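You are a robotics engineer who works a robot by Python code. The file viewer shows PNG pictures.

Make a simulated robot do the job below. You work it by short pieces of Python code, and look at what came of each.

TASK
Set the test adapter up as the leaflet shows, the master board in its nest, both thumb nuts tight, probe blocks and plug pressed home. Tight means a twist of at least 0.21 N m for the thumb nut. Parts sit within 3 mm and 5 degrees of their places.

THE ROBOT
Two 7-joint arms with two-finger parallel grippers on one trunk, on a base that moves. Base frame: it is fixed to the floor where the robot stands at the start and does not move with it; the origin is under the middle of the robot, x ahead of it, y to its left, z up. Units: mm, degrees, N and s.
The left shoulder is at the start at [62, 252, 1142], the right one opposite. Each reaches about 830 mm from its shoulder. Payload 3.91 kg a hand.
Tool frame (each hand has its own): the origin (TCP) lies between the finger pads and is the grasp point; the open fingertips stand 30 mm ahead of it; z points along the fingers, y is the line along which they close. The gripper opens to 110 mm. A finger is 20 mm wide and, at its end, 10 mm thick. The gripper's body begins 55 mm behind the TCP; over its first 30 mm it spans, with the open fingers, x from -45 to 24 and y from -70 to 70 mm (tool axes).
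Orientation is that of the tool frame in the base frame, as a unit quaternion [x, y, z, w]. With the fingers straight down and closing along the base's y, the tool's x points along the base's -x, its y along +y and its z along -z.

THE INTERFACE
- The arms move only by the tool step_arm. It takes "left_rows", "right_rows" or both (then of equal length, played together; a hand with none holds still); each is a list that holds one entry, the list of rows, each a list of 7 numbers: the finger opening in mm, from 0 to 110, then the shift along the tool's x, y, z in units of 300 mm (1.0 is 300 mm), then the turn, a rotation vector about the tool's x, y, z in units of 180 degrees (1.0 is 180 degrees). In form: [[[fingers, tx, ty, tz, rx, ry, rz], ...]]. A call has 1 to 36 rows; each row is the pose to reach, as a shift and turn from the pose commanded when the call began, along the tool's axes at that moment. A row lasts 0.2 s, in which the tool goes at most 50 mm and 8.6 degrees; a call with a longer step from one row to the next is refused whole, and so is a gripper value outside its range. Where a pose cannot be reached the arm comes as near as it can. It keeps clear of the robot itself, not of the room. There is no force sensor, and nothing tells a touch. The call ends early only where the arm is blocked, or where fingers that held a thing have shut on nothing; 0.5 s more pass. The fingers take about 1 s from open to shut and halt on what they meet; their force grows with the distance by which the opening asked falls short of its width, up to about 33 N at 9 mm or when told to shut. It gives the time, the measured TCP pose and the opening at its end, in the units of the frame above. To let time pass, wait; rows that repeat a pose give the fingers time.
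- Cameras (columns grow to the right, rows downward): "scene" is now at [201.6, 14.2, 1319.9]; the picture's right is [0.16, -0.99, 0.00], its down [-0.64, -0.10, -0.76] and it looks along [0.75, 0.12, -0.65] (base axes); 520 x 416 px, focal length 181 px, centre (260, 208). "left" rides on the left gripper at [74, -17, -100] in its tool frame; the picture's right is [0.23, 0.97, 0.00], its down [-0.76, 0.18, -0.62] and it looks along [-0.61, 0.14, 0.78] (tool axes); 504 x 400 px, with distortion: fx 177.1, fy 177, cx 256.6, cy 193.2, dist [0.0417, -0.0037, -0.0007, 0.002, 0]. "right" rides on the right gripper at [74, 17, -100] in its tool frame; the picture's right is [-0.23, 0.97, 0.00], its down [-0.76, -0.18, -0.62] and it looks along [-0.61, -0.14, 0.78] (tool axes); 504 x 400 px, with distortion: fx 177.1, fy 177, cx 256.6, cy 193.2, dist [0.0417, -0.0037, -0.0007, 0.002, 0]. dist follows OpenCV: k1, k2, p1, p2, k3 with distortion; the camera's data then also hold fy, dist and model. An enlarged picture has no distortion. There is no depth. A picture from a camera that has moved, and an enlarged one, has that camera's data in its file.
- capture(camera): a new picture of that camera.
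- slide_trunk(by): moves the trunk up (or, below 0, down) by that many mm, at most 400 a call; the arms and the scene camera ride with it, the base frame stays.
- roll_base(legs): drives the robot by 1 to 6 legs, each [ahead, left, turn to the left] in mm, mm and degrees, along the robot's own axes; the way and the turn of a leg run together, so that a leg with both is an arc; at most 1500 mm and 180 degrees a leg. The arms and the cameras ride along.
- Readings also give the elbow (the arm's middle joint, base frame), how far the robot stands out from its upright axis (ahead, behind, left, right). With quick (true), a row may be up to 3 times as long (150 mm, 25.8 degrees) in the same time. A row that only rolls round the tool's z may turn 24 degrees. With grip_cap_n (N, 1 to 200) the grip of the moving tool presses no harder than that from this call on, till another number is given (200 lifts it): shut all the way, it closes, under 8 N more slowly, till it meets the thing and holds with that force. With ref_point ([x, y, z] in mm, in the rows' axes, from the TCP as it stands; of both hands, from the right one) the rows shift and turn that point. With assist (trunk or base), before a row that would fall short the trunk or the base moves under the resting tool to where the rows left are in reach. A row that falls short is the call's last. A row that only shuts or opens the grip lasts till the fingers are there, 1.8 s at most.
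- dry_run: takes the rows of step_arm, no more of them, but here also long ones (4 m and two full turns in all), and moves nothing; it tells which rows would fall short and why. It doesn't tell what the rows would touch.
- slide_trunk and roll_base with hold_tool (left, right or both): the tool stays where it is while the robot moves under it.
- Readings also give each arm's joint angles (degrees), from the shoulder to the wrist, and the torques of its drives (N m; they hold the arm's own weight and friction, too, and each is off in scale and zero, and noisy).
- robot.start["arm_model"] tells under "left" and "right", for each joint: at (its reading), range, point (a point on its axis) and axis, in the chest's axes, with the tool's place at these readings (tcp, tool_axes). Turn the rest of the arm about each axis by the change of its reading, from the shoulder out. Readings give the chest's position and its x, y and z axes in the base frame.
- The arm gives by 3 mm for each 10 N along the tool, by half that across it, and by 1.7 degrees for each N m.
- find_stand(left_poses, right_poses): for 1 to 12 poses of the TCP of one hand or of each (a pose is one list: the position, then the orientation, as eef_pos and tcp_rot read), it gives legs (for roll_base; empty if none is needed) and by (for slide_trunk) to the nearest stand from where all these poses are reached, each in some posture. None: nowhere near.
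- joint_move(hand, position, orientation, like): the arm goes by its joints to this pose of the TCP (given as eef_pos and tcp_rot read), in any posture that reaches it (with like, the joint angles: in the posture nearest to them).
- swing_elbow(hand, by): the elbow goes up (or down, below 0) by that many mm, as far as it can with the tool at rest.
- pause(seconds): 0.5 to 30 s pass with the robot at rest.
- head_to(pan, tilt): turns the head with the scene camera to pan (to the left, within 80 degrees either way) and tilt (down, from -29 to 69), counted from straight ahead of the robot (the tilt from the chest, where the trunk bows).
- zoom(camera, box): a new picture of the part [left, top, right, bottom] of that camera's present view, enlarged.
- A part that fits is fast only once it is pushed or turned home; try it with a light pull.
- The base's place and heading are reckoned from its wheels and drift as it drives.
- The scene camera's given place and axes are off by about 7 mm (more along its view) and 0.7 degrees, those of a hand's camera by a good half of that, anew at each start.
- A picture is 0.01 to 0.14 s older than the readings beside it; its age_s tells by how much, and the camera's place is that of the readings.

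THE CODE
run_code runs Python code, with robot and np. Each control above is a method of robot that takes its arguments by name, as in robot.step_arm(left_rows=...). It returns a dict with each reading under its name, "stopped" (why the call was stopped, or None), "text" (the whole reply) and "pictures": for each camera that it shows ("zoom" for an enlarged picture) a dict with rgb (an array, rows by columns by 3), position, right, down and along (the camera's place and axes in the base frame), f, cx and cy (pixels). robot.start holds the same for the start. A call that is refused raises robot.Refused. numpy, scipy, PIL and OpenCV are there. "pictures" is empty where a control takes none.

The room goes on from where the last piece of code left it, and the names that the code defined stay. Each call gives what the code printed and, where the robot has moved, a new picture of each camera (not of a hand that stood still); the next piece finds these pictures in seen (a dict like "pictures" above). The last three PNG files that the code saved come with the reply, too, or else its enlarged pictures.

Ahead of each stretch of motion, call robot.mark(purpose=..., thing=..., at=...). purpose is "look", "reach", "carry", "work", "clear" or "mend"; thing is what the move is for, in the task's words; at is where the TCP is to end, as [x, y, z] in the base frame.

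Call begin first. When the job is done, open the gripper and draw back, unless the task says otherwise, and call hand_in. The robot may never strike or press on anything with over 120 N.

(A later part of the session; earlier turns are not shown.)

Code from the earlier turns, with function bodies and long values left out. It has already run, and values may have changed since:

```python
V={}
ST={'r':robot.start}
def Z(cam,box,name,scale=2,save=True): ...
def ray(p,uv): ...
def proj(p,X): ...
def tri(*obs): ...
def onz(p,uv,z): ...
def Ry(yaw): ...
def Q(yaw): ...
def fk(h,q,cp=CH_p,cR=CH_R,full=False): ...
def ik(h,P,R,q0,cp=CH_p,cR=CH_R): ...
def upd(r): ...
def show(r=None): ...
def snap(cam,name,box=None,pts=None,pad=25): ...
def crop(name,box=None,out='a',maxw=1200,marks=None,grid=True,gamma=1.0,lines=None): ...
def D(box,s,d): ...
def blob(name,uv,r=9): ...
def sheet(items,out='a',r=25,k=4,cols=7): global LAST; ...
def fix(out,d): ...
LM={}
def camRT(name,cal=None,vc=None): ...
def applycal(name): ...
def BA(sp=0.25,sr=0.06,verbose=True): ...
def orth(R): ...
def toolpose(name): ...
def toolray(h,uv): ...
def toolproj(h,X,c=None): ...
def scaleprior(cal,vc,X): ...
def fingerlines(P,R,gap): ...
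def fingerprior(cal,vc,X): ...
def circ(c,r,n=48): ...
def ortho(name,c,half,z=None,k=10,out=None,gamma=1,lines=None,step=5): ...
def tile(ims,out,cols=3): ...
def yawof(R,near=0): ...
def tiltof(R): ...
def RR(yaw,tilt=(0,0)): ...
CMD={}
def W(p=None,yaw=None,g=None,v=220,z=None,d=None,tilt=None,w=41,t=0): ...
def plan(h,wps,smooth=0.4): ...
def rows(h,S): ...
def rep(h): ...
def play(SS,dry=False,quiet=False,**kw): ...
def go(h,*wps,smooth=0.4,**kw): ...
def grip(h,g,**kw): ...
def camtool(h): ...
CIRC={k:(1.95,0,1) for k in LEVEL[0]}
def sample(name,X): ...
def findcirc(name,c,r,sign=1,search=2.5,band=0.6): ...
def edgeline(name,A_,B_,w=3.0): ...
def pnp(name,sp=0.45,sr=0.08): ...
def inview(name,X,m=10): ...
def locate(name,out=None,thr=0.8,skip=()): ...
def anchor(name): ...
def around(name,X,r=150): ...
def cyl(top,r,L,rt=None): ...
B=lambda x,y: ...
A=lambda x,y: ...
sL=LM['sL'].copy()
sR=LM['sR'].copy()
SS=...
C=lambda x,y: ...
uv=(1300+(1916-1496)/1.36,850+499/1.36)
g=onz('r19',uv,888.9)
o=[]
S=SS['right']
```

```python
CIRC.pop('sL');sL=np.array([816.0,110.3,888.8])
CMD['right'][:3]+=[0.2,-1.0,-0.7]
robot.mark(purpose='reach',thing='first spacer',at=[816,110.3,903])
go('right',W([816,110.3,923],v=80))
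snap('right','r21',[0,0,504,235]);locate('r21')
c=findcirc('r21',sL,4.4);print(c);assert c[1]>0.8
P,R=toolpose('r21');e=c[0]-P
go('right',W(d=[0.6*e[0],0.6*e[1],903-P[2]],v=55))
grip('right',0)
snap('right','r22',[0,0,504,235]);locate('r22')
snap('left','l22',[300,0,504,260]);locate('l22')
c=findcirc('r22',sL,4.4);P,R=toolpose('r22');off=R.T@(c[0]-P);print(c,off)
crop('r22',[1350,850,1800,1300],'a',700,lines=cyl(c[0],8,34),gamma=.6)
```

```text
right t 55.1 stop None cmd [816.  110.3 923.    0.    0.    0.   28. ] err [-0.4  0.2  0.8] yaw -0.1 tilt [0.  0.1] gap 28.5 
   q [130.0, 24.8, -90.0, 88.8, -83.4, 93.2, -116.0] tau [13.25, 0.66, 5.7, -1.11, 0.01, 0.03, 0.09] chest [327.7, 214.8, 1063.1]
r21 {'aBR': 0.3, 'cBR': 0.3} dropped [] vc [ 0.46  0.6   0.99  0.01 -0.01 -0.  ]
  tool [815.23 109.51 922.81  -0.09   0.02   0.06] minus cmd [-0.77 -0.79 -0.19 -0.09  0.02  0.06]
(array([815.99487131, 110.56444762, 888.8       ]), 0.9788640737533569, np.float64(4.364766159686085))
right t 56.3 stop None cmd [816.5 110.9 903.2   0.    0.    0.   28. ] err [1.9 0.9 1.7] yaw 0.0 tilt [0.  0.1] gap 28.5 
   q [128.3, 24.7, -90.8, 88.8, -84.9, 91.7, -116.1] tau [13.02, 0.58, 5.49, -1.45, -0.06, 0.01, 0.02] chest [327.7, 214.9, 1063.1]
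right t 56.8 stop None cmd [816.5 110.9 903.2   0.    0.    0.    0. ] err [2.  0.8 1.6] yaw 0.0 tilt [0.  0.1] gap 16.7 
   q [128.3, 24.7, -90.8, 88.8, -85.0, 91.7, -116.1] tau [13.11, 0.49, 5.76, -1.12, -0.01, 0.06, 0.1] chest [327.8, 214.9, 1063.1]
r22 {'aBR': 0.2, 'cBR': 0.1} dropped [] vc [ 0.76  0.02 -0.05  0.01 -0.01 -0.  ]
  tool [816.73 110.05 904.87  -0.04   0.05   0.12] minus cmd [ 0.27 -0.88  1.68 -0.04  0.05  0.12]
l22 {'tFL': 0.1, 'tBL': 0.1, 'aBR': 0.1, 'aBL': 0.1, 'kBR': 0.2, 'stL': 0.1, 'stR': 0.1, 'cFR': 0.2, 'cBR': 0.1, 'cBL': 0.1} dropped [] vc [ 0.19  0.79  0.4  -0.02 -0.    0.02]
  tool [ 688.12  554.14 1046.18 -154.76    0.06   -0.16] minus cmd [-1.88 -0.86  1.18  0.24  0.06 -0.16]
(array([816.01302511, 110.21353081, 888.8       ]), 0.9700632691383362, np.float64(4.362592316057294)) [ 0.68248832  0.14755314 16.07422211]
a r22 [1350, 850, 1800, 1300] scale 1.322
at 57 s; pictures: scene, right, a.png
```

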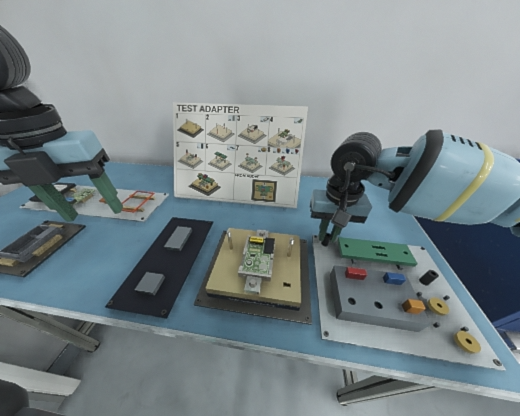

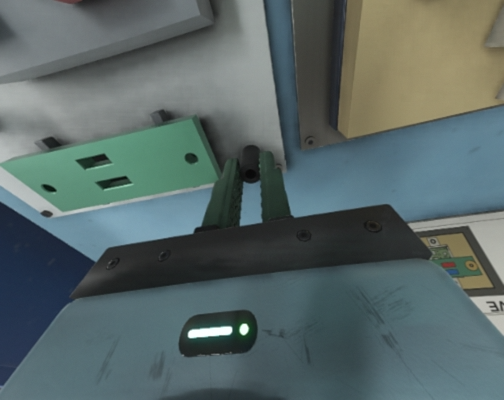

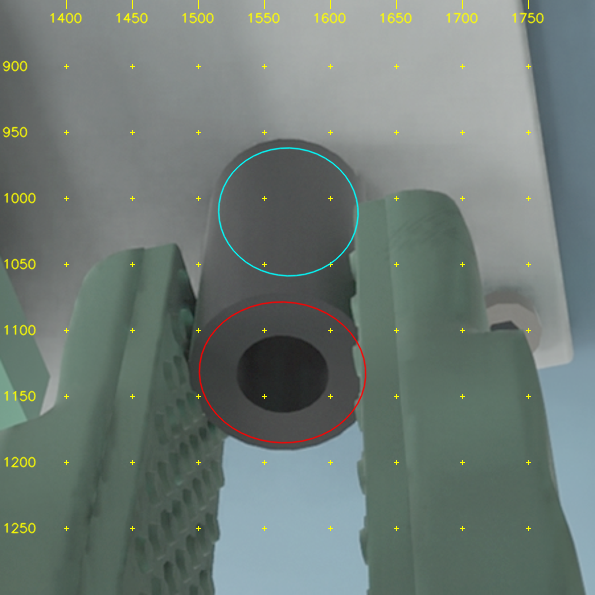

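```python
stL=LM['stL'].copy();stR=LM['stR'].copy()
robot.mark(purpose='carry',thing='first spacer',at=[stL[0]+0.7,stL[1],939])
wp=[W(z=960,v=130),W([800,160,1022]),W([stL[0]+2,stL[1]-6,1022]),W([stL[0]+0.7,stL[1],1003],v=45)]
rr=robot.dry_run(right_rows=rows('right',plan('right',wp)))['text'];print(rr);assert 'every row' in rr
go('right',*wp)
def look(i,skip=()):
    snap('right','r%s'%i,[0,0,504,235]);locate('r%s'%i,skip=skip)
    snap('scene','s%s'%i,[100,170,340,340]);locate('s%s'%i,skip=skip)
    snap('left','l%s'%i,[220,40,504,270]);locate('l%s'%i,skip=skip)
def views(i,X,out,lines,mm=30,w=700,gamma=0.7):
    ims=[]
    for c in 'rsl':
        n=c+str(i);r=mm*1080/((np.array(X)-V[n]['position'])@V[n]['along'])
        ims.append(crop(n,around(n,np.array(X),r),None,w,lines=lines,gamma=gamma))
    tile(ims,out)
look(23,skip=('stL',))
P,R=toolpose('r23');T=P+R@off;Bm=P+R@(off+[0,0,34]);print(T,Bm,stL-Bm)
views(23,stL+[0,0,10],'v',[circ(T,9),circ(T,4.4),(circ(Bm,9),1),(circ(stL,3),2),(circ(stL-[0,0,58.3],4),2)],mm=40,w=600)
```

```text
every row is in reach
right t 59.8 stop None cmd [ 742.2  336.2 1003.     0.     0.     0.     0. ] err [-0.   0.6  1.6] yaw 0.0 tilt [0.  0.1] gap 16.7 
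   q [139.7, -9.4, -86.3, 67.7, -74.8, 97.0, -101.7] tau [12.08, 4.25, 4.95, -3.08, -0.06, 0.13, 0.06] chest [326.6, 213.5, 1063.3]
r23 {'tFL': 0.2, 'tBL': 0.1, 'aFR': 0.4, 'aBL': 0.3, 'kBR': 0.3, 'kBL': 0.3, 'cFR': 0.2, 'cFL': 0.8, 'cBR': 0.1} dropped [] vc [-0.14  0.08 -0.59 -0.02  0.02 -0.05]
  tool [ 741.9   335.49 1003.64   -0.08    0.      0.13] minus cmd [-0.31 -0.67  0.64 -0.08  0.    0.13]
s23 {'tFL': 0.1, 'tBL': 0.1, 'aFR': 0.1, 'aFL': 0.1, 'aBR': 0.1, 'kFR': 0.1, 'kFL': 0.1, 'kBR': 0.1, 'kBL': 0.0, 'cFR': 0.1, 'cFL': 0.1, 'cBR': 0.1} dropped [] vc [ 0.04  0.01  0.02  0.    0.   -0.  ]
l23 {'tFL': 0.1, 'tBL': 0.1, 'aBR': 0.1, 'aBL': 0.2, 'kFR': 0.3, 'kFL': 0.1, 'kBR': 0.1, 'cFR': 0.1, 'cBR': 0.3, 'cBL': 0.0} dropped [] vc [ 0.09  0.91  0.53  0.01 -0.01  0.02]
  tool [ 688.11  554.38 1046.11 -154.75    0.08   -0.15] minus cmd [-1.89 -0.62  1.11  0.25  0.08 -0.15]
[741.18436443 335.63698158 987.56727558] [741.10643855 335.63880297 953.56736493] [ 0.41095097  0.52133106 -6.36071618]
at 60 s; pictures: scene, right, v.png
```

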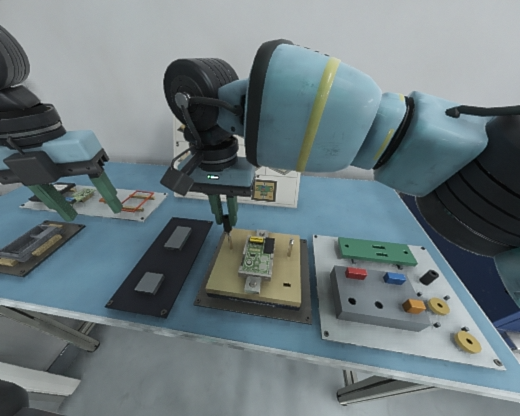

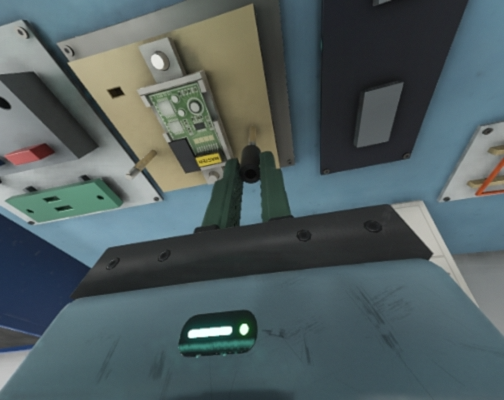

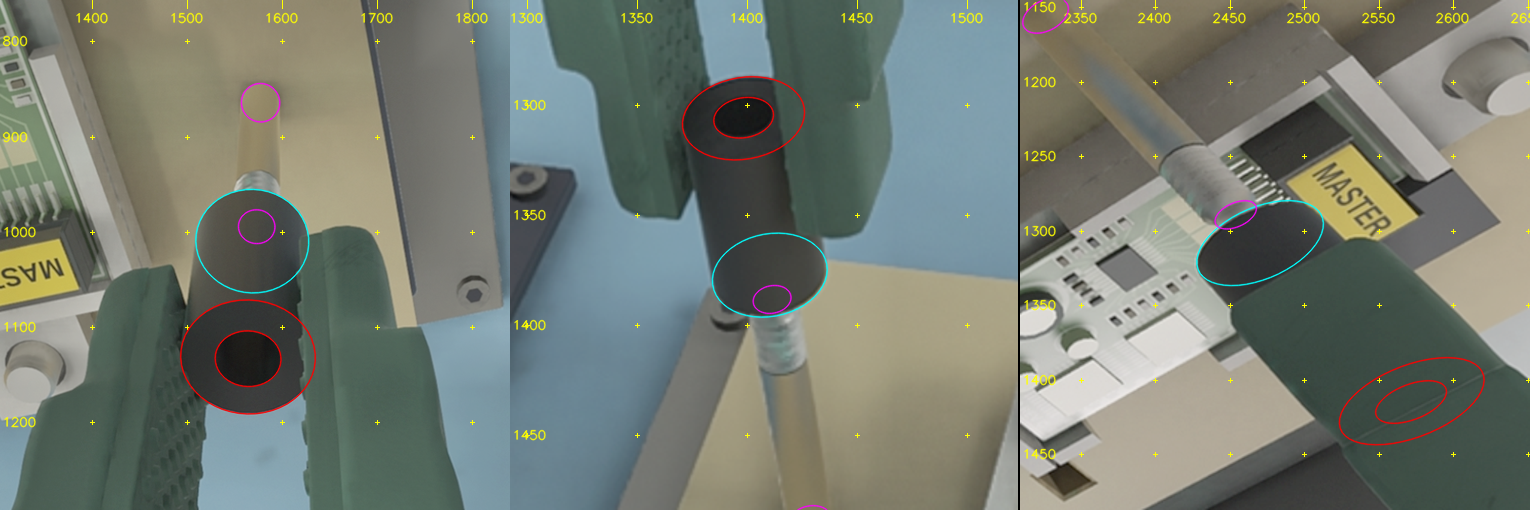

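```python
go('right',W(d=[0.35,0.45,-3],v=15),W(d=[0,0,-11],v=20))
snap('right','r24',[0,0,504,235]);locate('r24',skip=('stL',))
P,R=toolpose('r24');T=P+R@off;c=findcirc('r24',T,4.4);print(T,c)
assert abs(P[2]-989.6)<1.5 and np.linalg.norm(c[0]-T)<0.4
go('right',W(d=[(stL-T)[0]*0.5,(stL-T)[1]*0.5,939.0-P[2]+5],v=55),W(d=[0,0,-5],v=20))
look(25)
P,R=toolpose('r25');T=P+R@off;Bm=P+R@(off+[0,0,34]);print(T,Bm)
views(25,T,'v',[circ(T,9),circ(T,4.4),(circ(Bm,9),1),(circ(stL,3),2)],mm=40,w=600)
```

```text
right t 61.2 stop None cmd [742.6 336.6 989.    0.    0.    0.    0. ] err [ 1.  -1.   1.1] yaw -0.1 tilt [0.  0.1] gap 16.7 
   q [138.4, -9.2, -87.1, 68.5, -75.7, 95.9, -101.4] tau [12.02, 5.45, 4.53, -2.31, -0.09, -0.02, 0.1] chest [326.4, 213.5, 1063.4]
r24 {'tFL': 0.3, 'tBL': 0.4, 'aFR': 0.2, 'aBL': 0.0, 'kBR': 0.3, 'kBL': 0.1, 'cFR': 0.3, 'cBR': 0.1} dropped [] vc [ 1.09 -0.27  0.13  0.08 -0.04 -0.04]
  tool [743.03 335.9  989.85  -0.1   -0.06   0.07] minus cmd [ 0.47 -0.71  0.85 -0.1  -0.06  0.07]
[742.3295232  336.03660087 973.77238556] (array([742.33907152, 336.03481655, 973.77238556]), 0.9806578755378723, np.float64(4.371154710054377))
right t 63.0 stop None cmd [742.2 336.7 938.2   0.    0.    0.    0. ] err [ 1.6 -0.4  0.7] yaw 0.0 tilt [0.  0.1] gap 16.7 
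   q [133.8, -8.5, -90.2, 71.9, -79.0, 91.6, -99.7] tau [12.21, 3.65, 5.0, -1.89, -0.05, -0.02, 0.1] chest [326.5, 213.5, 1063.3]
r25 {'tBL': 0.3, 'aBL': 0.3, 'kBR': 0.0, 'kBL': 0.1, 'stR': 0.3, 'cBR': 1.0} dropped [] vc [-0.13  0.85  1.12  0.06 -0.03  0.01]
  tool [742.56 336.48 939.06  -0.11  -0.01   0.05] minus cmd [ 0.4  -0.2   0.91 -0.11 -0.01  0.05]
s25 {'tFL': 0.1, 'tBL': 0.1, 'aFR': 0.0, 'aFL': 0.0, 'aBR': 0.1, 'kFR': 0.1, 'kFL': 0.1, 'kBR': 0.1, 'kBL': 0.1, 'cFR': 0.2, 'cFL': 0.2, 'cBR': 0.1} dropped [] vc [ 0.03 -0.01  0.   -0.    0.   -0.  ]
l25 {'tFL': 0.0, 'tBL': 0.1, 'aBR': 0.1, 'aBL': 0.2, 'kFR': 0.4, 'kFL': 0.1, 'kBR': 0.1, 'cFR': 0.1, 'cBR': 0.3, 'cBL': 0.1} dropped [] vc [ 0.18  0.85  0.69  0.   -0.01  0.02]
  tool [ 688.13  554.23 1046.44 -154.76    0.08   -0.17] minus cmd [-1.87 -0.77  1.44  0.24  0.08 -0.17]
[741.86589949 336.62170867 922.99108203] [741.83918845 336.61367767 888.99109347]
at 63 s; pictures: scene, right, v.png
```

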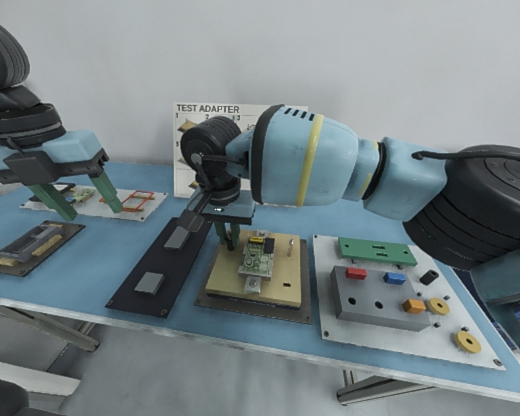

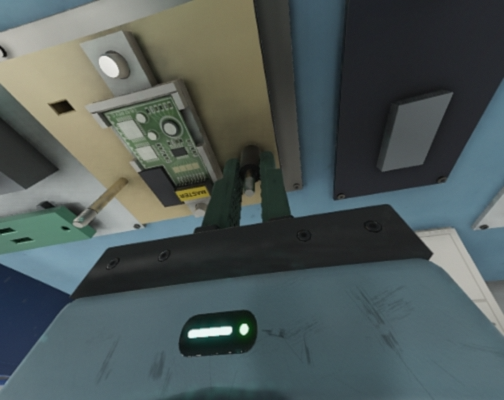

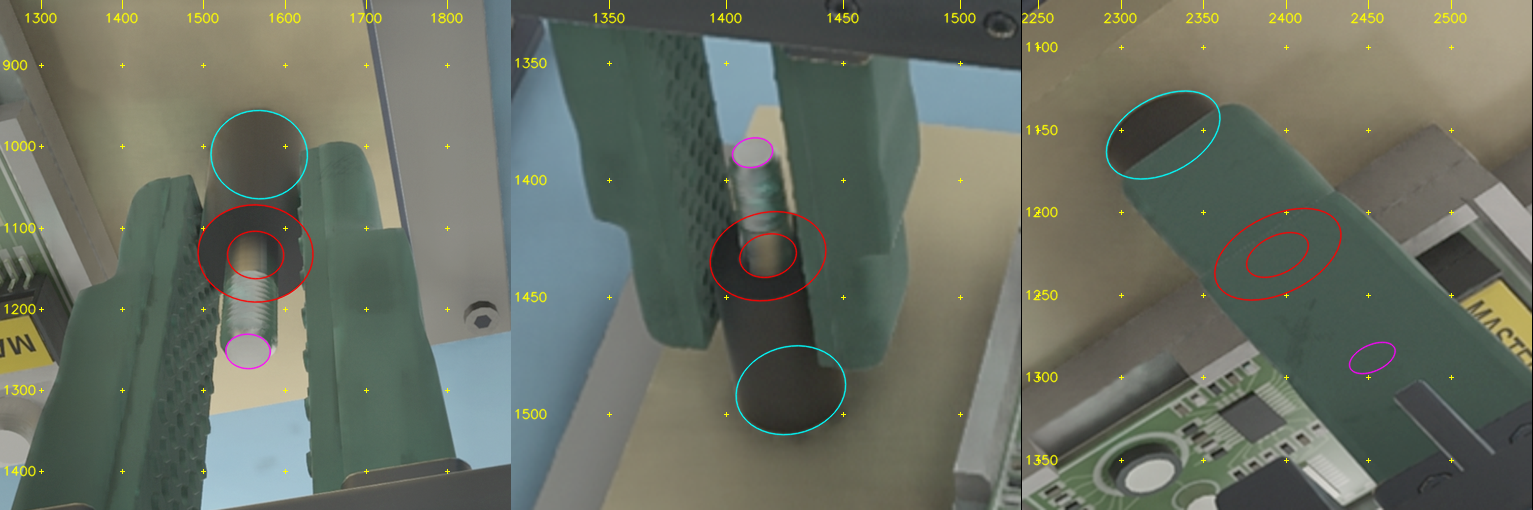

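```python
CMD['right'][:3]+=[0.1,-0.5,0.8]
robot.mark(purpose='clear',thing='first spacer',at=[742,336,1000])
grip('right',30,quiet=True)
robot.mark(purpose='reach',thing='second spacer',at=[sR[0],sR[1],904])
wp=[W(z=1002,v=140),W([742,160,1002],-37),W([sR[0],sR[1]+3,965],-90,28),W([sR[0],sR[1],925],v=80)]
rr=robot.dry_run(right_rows=rows('right',plan('right',wp)))['text'];print(rr);assert 'every row' in rr
go('right',*wp)
snap('right','r26',[0,0,504,235]);locate('r26',skip=('sR',))
c=findcirc('r26',sR,4.4);print(c,sR)
snap('scene','s26',[100,170,515,375]);locate('s26')
tile([ortho(n,[799,0,877],(38,90),k=7,step=10) for n in('s20','r13')],'v',1)
```

```text
every row is in reach
right t 67.5 stop None cmd [741.9 -89.5 925.  -90.    0.    0.   28. ] err [-1.   0.3  0.7] yaw -90.0 tilt [ 0.1 -0.1] gap 27.7 
   q [138.2, 59.9, -97.9, 112.5, -80.9, 92.1, -38.0] tau [9.4, -3.87, 5.46, -1.38, -0.08, -0.03, 0.12] chest [326.6, 213.4, 1063.0]
r26 {'tFR': 0.3, 'n1': 0.2, 'n2': 0.5} dropped [] vc [ 0.66  0.85  0.06  0.01 -0.   -0.04]
  tool [739.45 -89.44 925.1  -90.06  -0.01   0.13] minus cmd [-2.43  0.05  0.1  -0.06 -0.01  0.13]
(array([741.82123407, -89.44731706, 888.86574822]), 0.9878003597259521, np.float64(4.32340978122951)) [741.87346795 -89.48890413 888.86574822]
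s26 {'tFL': 0.0, 'tFR': 0.1, 'tBL': 0.1, 'aFR': 0.0, 'aFL': 0.0, 'aBR': 0.1, 'aBL': 0.1, 'kFR': 0.1, 'kFL': 0.1, 'kBR': 0.1, 'kBL': 0.1, 'n1': 0.1, 'n2': 0.2, 'sR': 0.1, 'cFR': 0.1, 'cFL': 0.1, 'cBR': 0.0} dropped [] vc [-0.03  0.03 -0.01  0.   -0.   -0.  ]
at 68 s; pictures: scene, right, v.png
```

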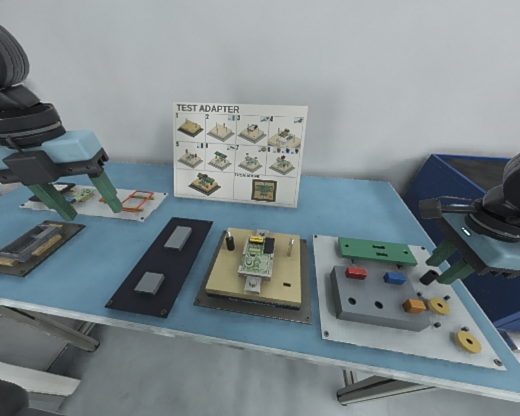

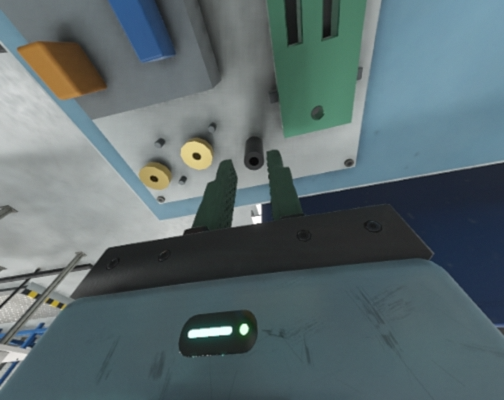

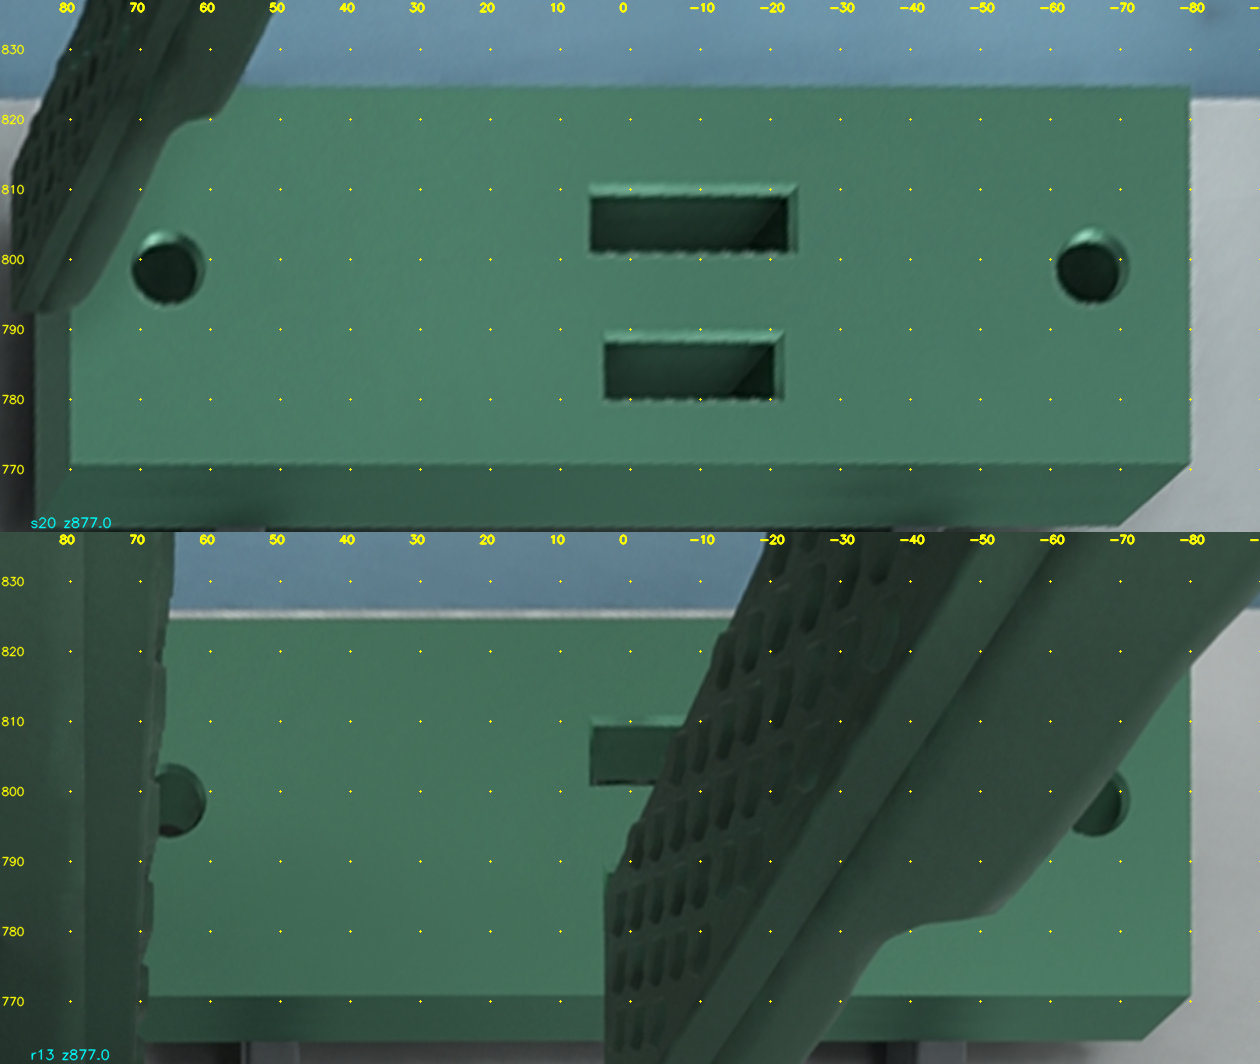

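```python
CIRC.pop('sR')
CMD['right'][:3]+=[-2.0,0,0]
go('right',W([sR[0],sR[1],918],v=30),W(z=904,v=50))
grip('right',0)
snap('right','r27',[0,0,504,235]);locate('r27')
c=findcirc('r27',sR,4.4);P,R=toolpose('r27');off=R.T@(c[0]-P);print(c,off);assert c[1]>0.8 and 15<ST['r']['right_finger_gap']<19
robot.mark(purpose='carry',thing='second spacer',at=[stR[0],stR[1],938])
tg=stR+[0,0,40]-Ry(-180)@off
wp=[W(z=945,v=120),W([742,-50,1020],-110),W([tg[0],tg[1]-6,1022],-173),W(tg+[0,0,8],-180,v=60),W(tg,v=40)]
rr=robot.dry_run(right_rows=rows('right',plan('right',wp)))['text'];print(rr);assert 'every row' in rr
go('right',*wp)
look(28,skip=('stR',))
P,R=toolpose('r28');T=P+R@off;Bm=P+R@(off+[0,0,34]);print(T,Bm,stR-Bm)
views(28,stR+[0,0,10],'v',[circ(T,9),circ(T,4.4),(circ(Bm,9),1),(circ(stR,3),2),(circ(stR-[0,0,58.3],4),2)],mm=40,w=600)
```

```text
right t 68.8 stop None cmd [741.9 -89.5 904.  -90.    0.    0.   28. ] err [ 2.1  1.  -0.3] yaw -90.0 tilt [ 0.1 -0.1] gap 27.7 
   q [135.7, 60.0, -98.7, 112.5, -83.2, 89.8, -38.3] tau [9.62, -1.97, 5.54, -1.61, -0.04, -0.01, 0.05] chest [326.5, 213.5, 1063.0]
right t 69.4 stop None cmd [741.9 -89.5 904.  -90.    0.    0.    0. ] err [ 3.2  0.1 -0.7] yaw -90.0 tilt [ 0.1 -0.1] gap 16.1 
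   q [135.7, 59.9, -98.7, 112.3, -83.2, 89.8, -38.4] tau [9.51, -3.37, 5.37, -1.2, -0.03, 0.04, 0.1] chest [326.5, 213.5, 1063.0]
r27 {'tFR': 0.5, 'n1': 0.1, 'n2': 0.1} dropped [] vc [-1.06  2.36 -0.32  0.03  0.01 -0.06]
  tool [743.65 -90.16 904.23 -90.07   0.03  -0.06] minus cmd [ 1.78 -0.67  0.23 -0.07  0.03 -0.06]
(array([743.83969867, -89.4787117 , 888.86574822]), 0.9825388193130493, np.float64(4.325057070118513)) [ 0.67365985  0.17028301 15.35982326]
every row is in reach
right t 72.9 stop None cmd [ 741.   204.  1002.5 -180.     0.     0.     0. ] err [ 2.8  1.8 -0.3] yaw -179.9 tilt [ 0. -0.] gap 16.1 
   q [150.2, 12.8, -100.0, 91.6, -63.5, 86.1, 75.2] tau [11.59, 3.03, 5.02, -4.23, -0.06, 0.02, 0.02] chest [326.6, 213.6, 1062.9]
r28 {'tFL': 0.3, 'aFR': 0.2, 'aBR': 0.3, 'aBL': 0.1, 'kFR': 0.1, 'kBR': 0.0, 'n1': 0.2, 'cFL': 0.3} dropped [] vc [ 1.43  0.46  0.63 -0.06 -0.01  0.01]
  tool [ 743.61  205.89 1002.6  -179.99    0.02   -0.11] minus cmd [ 2.66  1.86  0.1   0.01  0.02 -0.11]
s28 {'tFL': 0.1, 'tBL': 0.2, 'aFR': 0.0, 'aFL': 0.1, 'aBR': 0.1, 'aBL': 0.1, 'kFR': 0.1, 'kFL': 0.0, 'kBR': 0.0, 'kBL': 0.0, 'cFR': 0.1, 'cFL': 0.2} dropped [] vc [ 0.05 -0.02  0.02  0.    0.   -0.  ]
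l28 {'tFL': 0.0, 'tBL': 0.0, 'aBR': 0.1, 'aBL': 0.2, 'kFR': 0.3, 'kFL': 0.1, 'kBR': 0.1, 'cFR': 0.2, 'cBR': 0.2, 'cBL': 0.1} dropped [] vc [ 0.17  0.81  0.65  0.   -0.01  0.02]
  tool [ 688.12  554.29 1046.4  -154.76    0.08   -0.17] minus cmd [-1.88 -0.71  1.4   0.24  0.08 -0.17]
[744.31337277 205.72159856 987.24621914] [744.3757684  205.73501106 953.24627904] [-2.74780596 -1.87933401 -6.10234473]
at 73 s; pictures: scene, right, v.png
```

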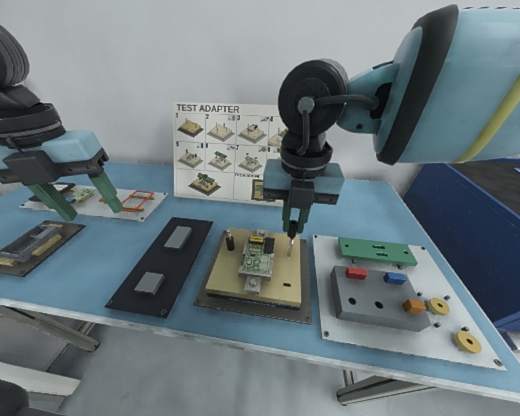

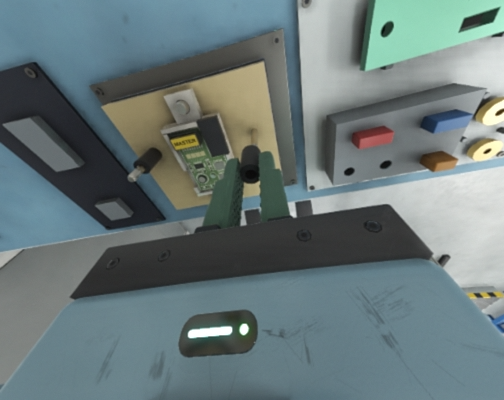

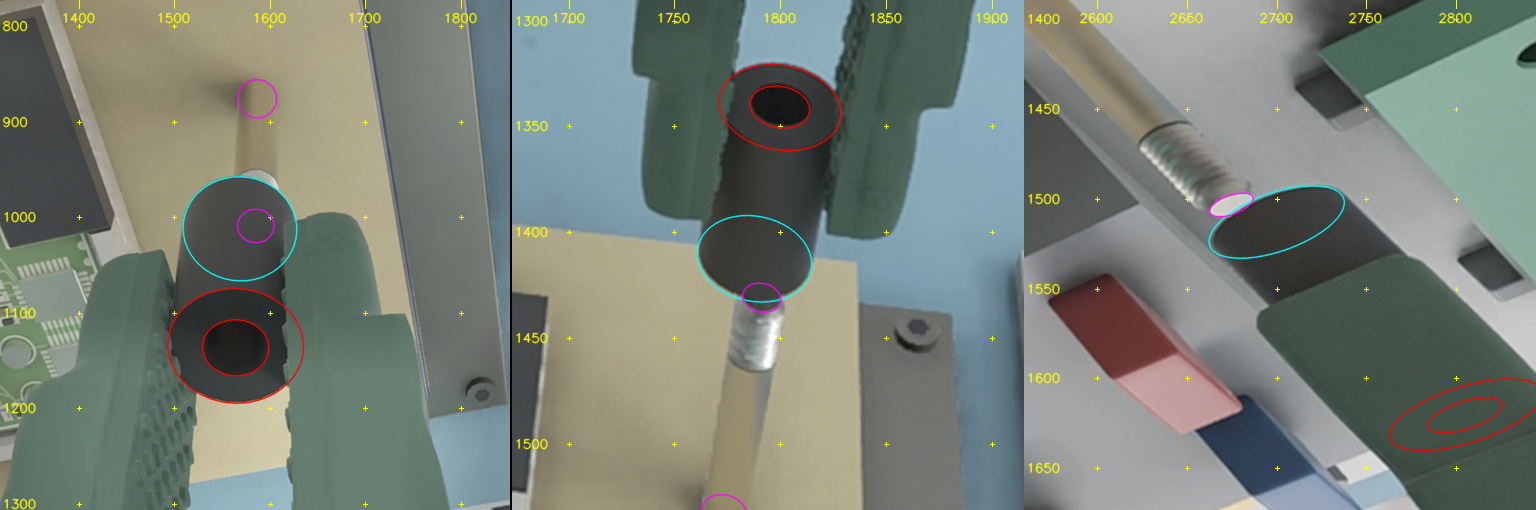

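```python
def rlook(i,skip=()):
    n='r%s'%i;snap('right',n,[0,0,504,235]);locate(n,skip=skip);return toolpose(n)
go('right',W(d=[-2.5,-1.4,-3.3],v=12))
P,R=rlook(29,('stR',));Bm=P+R@(off+[0,0,34]);e=stR-Bm;print(e);assert np.abs(e[:2]).max()<1.3
go('right',W(d=[0.8*e[0],0.8*e[1],-1],t=0.25),W(d=[0,0,-10],v=20));z0=P[2]
P,R=rlook(30,('stR',));T=P+R@off;c=findcirc('r30',T,4.4);print(T,c)
assert abs(P[2]-(z0-11))<1.8 and np.linalg.norm(c[0]-T)<0.4
go('right',W(d=[(stR-T)[0]*0.5,(stR-T)[1]*0.5,938.3-P[2]+5],v=55),W(d=[0,0,-5],v=20))
look(31)
P,R=toolpose('r31');T=P+R@off;Bm=P+R@(off+[0,0,34]);print(T,Bm)
views(31,T,'v',[circ(T,9),circ(T,4.4),(circ(Bm,9),1),(circ(stR,3),2)],mm=40,w=600)
```

```text
right t 74.0 stop None cmd [ 738.5  202.6  999.2 -180.     0.     0.     0. ] err [1.3 2.3 0.8] yaw -179.8 tilt [ 0. -0.] gap 16.1 
   q [150.0, 13.3, -100.2, 92.7, -63.9, 85.7, 75.6] tau [11.58, 3.85, 5.07, -4.2, -0.08, 0.0, 0.11] chest [326.6, 213.5, 1062.9]
r29 {'tFL': 0.3, 'aFR': 0.2, 'aBR': 0.0, 'aBL': 0.2, 'kFR': 0.3, 'kFL': 0.4, 'kBR': 0.1, 'n1': 0.1, 'cFL': 0.4, 'cBR': 0.3} dropped [] vc [ 2.39  1.31  0.11 -0.   -0.01 -0.05]
  tool [ 741.11  203.85  998.69 -179.89   -0.01   -0.09] minus cmd [ 2.65  1.23 -0.51  0.11 -0.01 -0.09]
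[-0.22845494  0.1817139  -2.19047071]
right t 75.6 stop None cmd [ 738.3  202.8  988.2 -180.     0.     0.     0. ] err [ 2.3  0.5 -1. ] yaw -179.9 tilt [ 0. -0.] gap 16.1 
   q [149.1, 13.4, -100.7, 93.7, -64.8, 84.6, 76.3] tau [11.74, 2.45, 5.06, -4.11, -0.06, 0.02, 0.08] chest [326.6, 213.5, 1062.9]
r30 {'tFL': 0.3, 'aFR': 0.3, 'aBR': 0.1, 'aBL': 0.2, 'kFR': 0.1, 'kBR': 0.1, 'n1': 0.2, 'cFL': 0.3, 'cBR': 0.3} dropped [] vc [ 2.74  1.    1.3  -0.03 -0.02 -0.01]
  tool [ 740.3   203.62  987.77 -179.91    0.02   -0.1 ] minus cmd [ 2.03  0.85 -0.44  0.09  0.02 -0.1 ]
[741.00154775 203.45607165 972.40756554] (array([741.04217391, 203.48449583, 972.40756554]), 0.8993968963623047, np.float64(4.358862030339479))
right t 77.4 stop None cmd [ 738.6  203.   938.7 -180.     0.     0.     0. ] err [2.1 0.2 0.8] yaw -179.8 tilt [ 0. -0.] gap 16.1 
   q [145.7, 13.2, -104.5, 96.5, -68.5, 79.3, 77.9] tau [11.88, 2.72, 5.2, -3.56, -0.06, -0.01, 0.1] chest [326.5, 213.5, 1063.5]
r31 {'aFR': 0.3, 'aBR': 0.2, 'aBL': 0.3} dropped [] vc [ 1.17  0.59  0.32  0.   -0.   -0.05]
  tool [ 740.24  203.94  938.67 -179.89   -0.     -0.12] minus cmd [ 1.65  0.97 -0.07  0.11 -0.   -0.12]
s31 {'tFL': 0.1, 'tBL': 0.0, 'aFR': 0.1, 'aFL': 0.1, 'aBL': 0.1, 'kFR': 0.1, 'kFL': 0.0, 'kBR': 0.1, 'kBL': 0.0, 'cFR': 0.1, 'cFL': 0.2} dropped [] vc [ 0.07 -0.01 -0.01  0.    0.   -0.  ]
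l31 {'tFL': 0.0, 'tBL': 0.0, 'aBR': 0.1, 'aBL': 0.2, 'kFR': 0.4, 'kFL': 0.1, 'kBR': 0.1, 'cFR': 0.1, 'cBR': 0.2, 'cBL': 0.1} dropped [] vc [ 0.18  0.88  0.62  0.   -0.01  0.02]
  tool [ 688.12  554.25 1046.38 -154.75    0.08   -0.16] minus cmd [-1.88 -0.75  1.38  0.25  0.08 -0.16]
[740.94314163 203.77008926 923.31181011] [741.01155123 203.76777212 889.31187901]
at 77 s; pictures: scene, right, v.png
```

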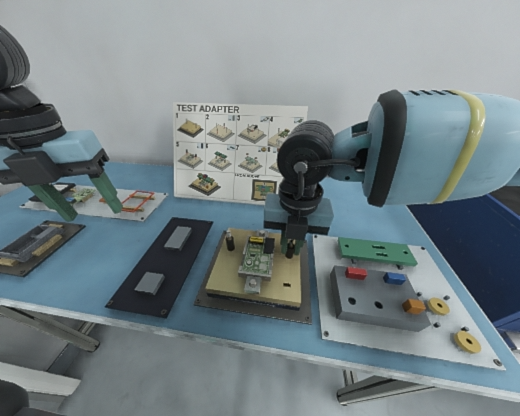

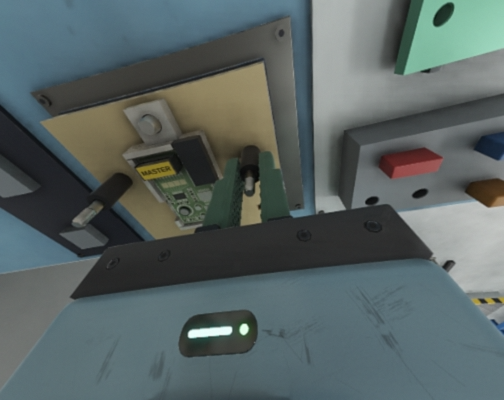

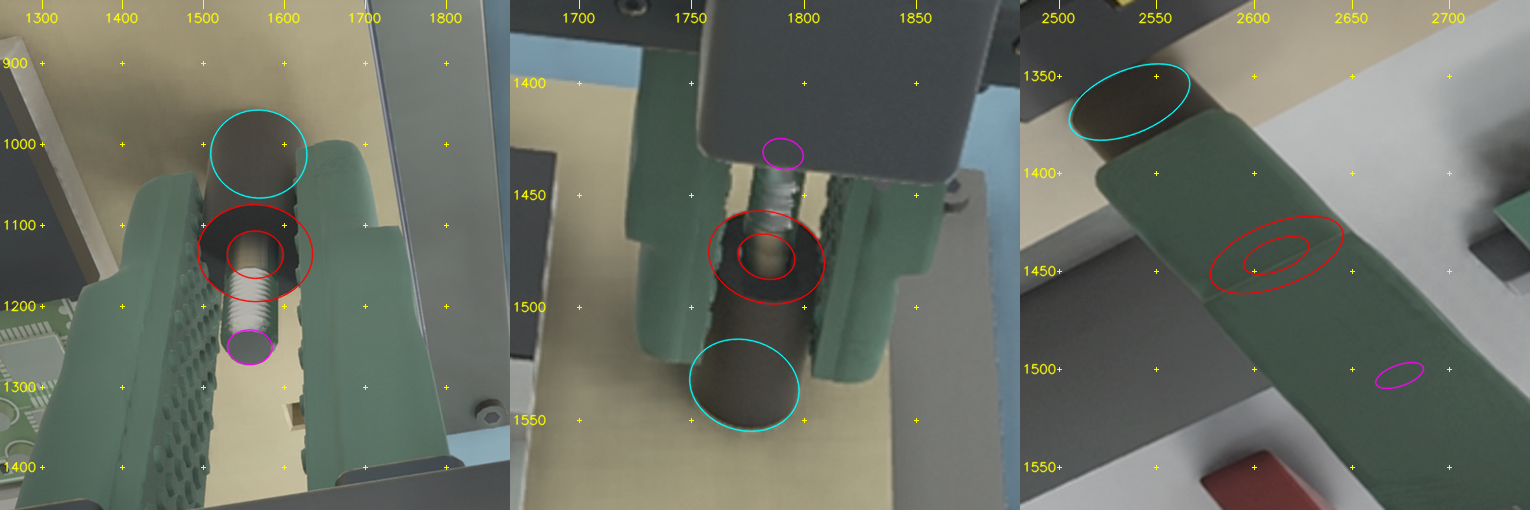

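```python
CMD['right'][:3]+=[1.9,0.7,0]
robot.mark(purpose='clear',thing='second spacer',at=[741,204,1000])
grip('right',30,quiet=True)
robot.mark(purpose='reach',thing='bridge',at=[797.75,0,896])
wp=[W(z=1000,v=140),W([796,5,965],-263,74),W([797.75,0,945],-270,v=100),W(z=917,v=70)]
rr=robot.dry_run(right_rows=rows('right',plan('right',wp)))['text'];print(rr);assert 'every row' in rr
go('right',*wp)
look(32)
P,R=toolpose('r32')
def box(c,hx,hy): return np.array(c)+np.array([[hx,hy,0],[hx,-hy,0],[-hx,-hy,0],[-hx,hy,0],[hx,hy,0]])
BR={'out':box([797.75,0,877],27,80),'bot':box([797.75,0,865],27,80),'hL':circ(LM['bL'],5.3),'hR':circ(LM['bR'],5.3),'long':box([805.8,-9,877],4.9,14.8),'short':box([784.8,-9,877],4.9,12.8)}
crop('r32',None,'v',1400,lines=list(BR.values())+fingerlines(P,R,74))
```

```text
every row is in reach
right t 81.9 stop None cmd [ 797.8    0.   917.  -270.     0.     0.    74. ] err [ 0.5 -0.5 -0.3] yaw -269.8 tilt [ 0.1 -0.1] gap 73.7 
   q [149.6, 38.6, -117.6, 99.5, -70.8, 77.1, 143.4] tau [11.8, -2.82, 5.07, -3.3, -0.07, 0.06, 0.1] chest [326.5, 213.5, 1063.2]
r32 {} dropped [] vc [0. 0. 0. 0. 0. 0.]
  tool [ 797.22    0.02  916.22 -270.02    0.13   -0.17] minus cmd [-0.53  0.02 -0.78 -0.02  0.13 -0.17]
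s32 {'tFL': 0.1, 'tBL': 0.1, 'aFR': 0.1, 'aFL': 0.1, 'aBR': 0.0, 'aBL': 0.1, 'kFR': 0.1, 'kFL': 0.1, 'kBR': 0.0, 'kBL': 0.0, 'cFR': 0.1, 'cFL': 0.2, 'cBR': 0.1} dropped [] vc [-0.   -0.07  0.04  0.   -0.   -0.  ]
l32 {'tFL': 0.1, 'tBL': 0.0, 'aBR': 0.1, 'aBL': 0.3, 'kFR': 0.3, 'kFL': 0.2, 'kBR': 0.1, 'stL': 0.5, 'cFR': 0.2, 'cBR': 0.3, 'cBL': 0.2} dropped [] vc [ 0.14  0.86  0.6  -0.   -0.01  0.02]
  tool [ 688.09  554.23 1046.36 -154.76    0.08   -0.17] minus cmd [-1.91 -0.77  1.36  0.24  0.08 -0.17]
v r32 [100, 112, 3032, 1504] scale 0.477
at 82 s; pictures: scene, right, v.png
```

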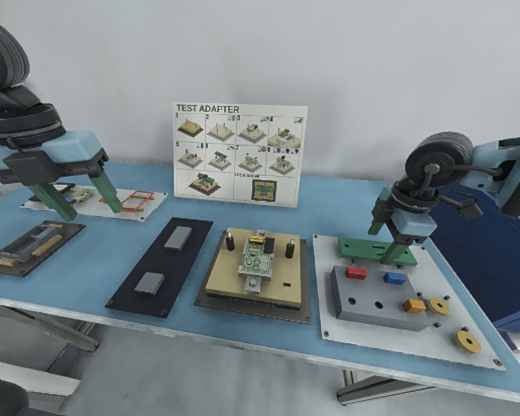

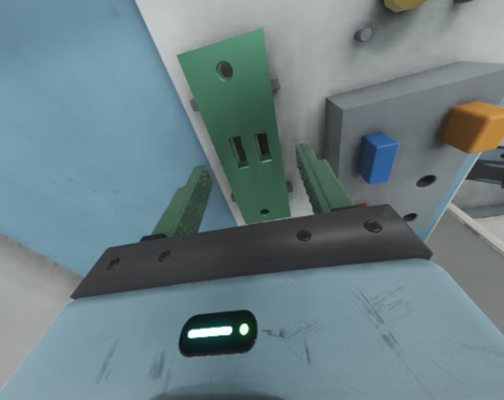

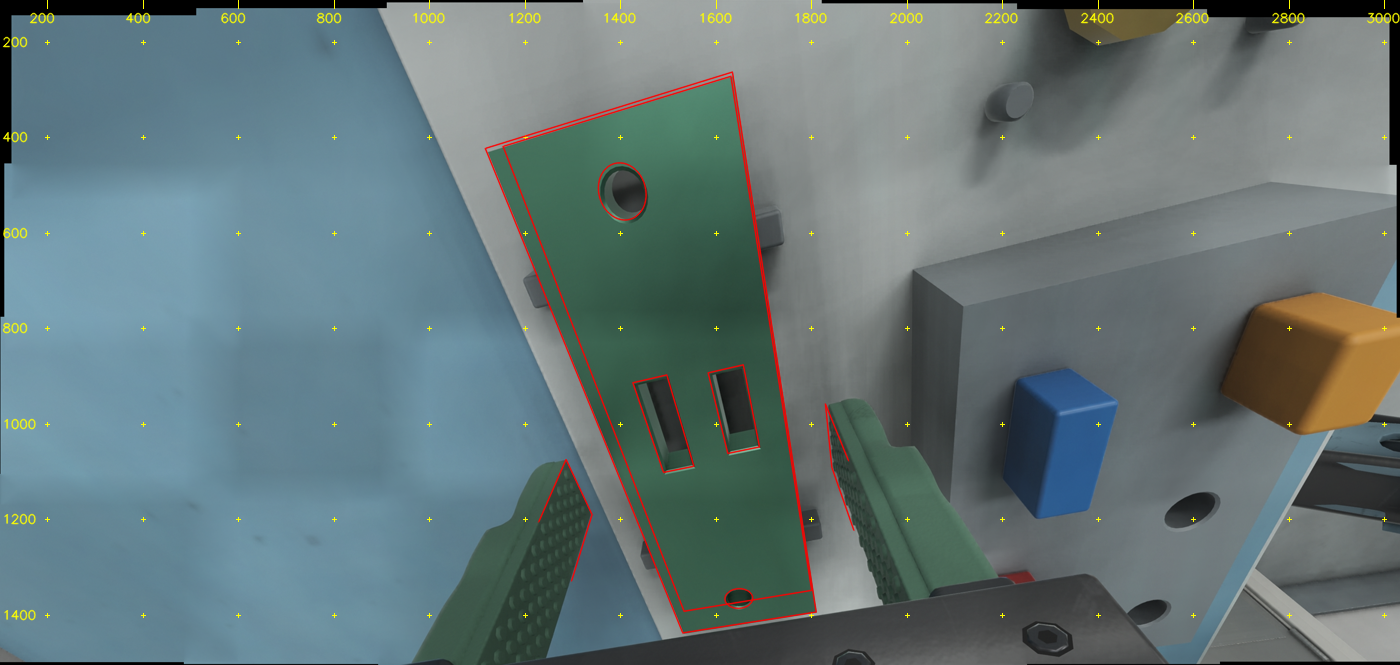

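```python
go('right',W([797.9,0.2,896.3],g=66,v=55))
grip('right',0)
assert 50<ST['r']['right_finger_gap']<56
robot.mark(purpose='carry',thing='bridge',at=[742.6,270,954])
go('right',W(z=955,v=110),W([790,30,1003],-245),W([743,264,1005],-98),W([742.6,270,997],-90,v=60),W(z=984,v=40))
look(33,skip=('stL','stR'))
P,R=toolpose('r33');P0=np.array([797.75,0,896]);R0_=Ry(-270)
BRT={k:(v-P0)@R0_ for k,v in BR.items()}
ls=[P+v@R.T for v in BRT.values()]+[(circ(stL,3),2),(circ(stR,3),2)]
crop('r33',[1000,150,2000,1500],'v1',1400,lines=ls)
crop('s33',[1330,1260,1900,1560],'v2',1400,lines=ls)
crop('l33',[2300,1150,2870,1680],'v3',1100,lines=ls)
```

```text
right t 83.0 stop None cmd [ 797.9    0.2  896.3 -270.     0.     0.    66. ] err [-0.1 -1.3 -0.5] yaw -269.8 tilt [-0. -0.] gap 67.4 
   q [147.6, 38.6, -118.3, 100.0, -72.6, 75.1, 144.1] tau [11.66, -2.08, 5.27, -2.85, -0.07, 0.03, 0.07] chest [326.5, 213.5, 1063.2]
right t 84.1 stop None cmd [ 797.9    0.2  896.3 -270.     0.     0.     0. ] err [ 0.7 -0.  -0.5] yaw -269.8 tilt [ 0.1 -0.1] gap 53.5 
   q [147.5, 38.5, -118.3, 99.8, -72.6, 75.1, 144.0] tau [12.08, -1.89, 5.16, -2.85, -0.11, -0.11, 0.12] chest [326.5, 213.5, 1063.2]
right t 90.3 stop None cmd [742.6 270.  984.  -90.    0.    0.    0. ] err [ 0.8 -1.  -0.4] yaw -90.3 tilt [ 0.3 -0. ] gap 53.5 
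   q [139.4, 3.2, -89.9, 83.2, -73.6, 92.7, -9.6] tau [12.77, 4.0, 5.87, -3.05, -0.03, -0.02, 0.1] chest [325.8, 213.2, 1064.2]
r33 {'tBL': 0.1, 'aFL': 0.2, 'cFL': 0.3} dropped [] vc [ 1.33  2.11 -0.37  0.04 -0.02  0.  ]
  tool [743.59 269.18 983.5  -90.38   0.26   0.02] minus cmd [ 0.99 -0.82 -0.5  -0.38  0.26  0.02]
s33 {'tFL': 0.1, 'tBL': 0.1, 'aFR': 0.1, 'aFL': 0.1, 'aBR': 0.0, 'kFR': 0.1, 'kFL': 0.1, 'kBR': 0.1, 'kBL': 0.1, 'cFR': 0.1, 'cFL': 0.1} dropped [] vc [-0.    0.01 -0.   -0.    0.   -0.  ]
l33 {'tFL': 0.1, 'tBL': 0.0, 'aBR': 0.1, 'aBL': 0.2, 'kFR': 0.4, 'kFL': 0.1, 'kBR': 0.0, 'cFR': 0.1, 'cBR': 0.3, 'cBL': 0.1} dropped [] vc [ 0.17  0.85  0.7   0.   -0.01  0.02]
  tool [ 688.2   554.23 1046.36 -154.76    0.08   -0.17] minus cmd [-1.8  -0.77  1.36  0.24  0.08 -0.17]
v1 r33 [1000, 150, 2000, 1500] scale 0.881
v2 s33 [1330, 1260, 1900, 1560] scale 2.456
v3 l33 [2300, 1150, 2870, 1680] scale 1.764
at 90 s; pictures: scene, right, v1.png, v2.png, v3.png
```

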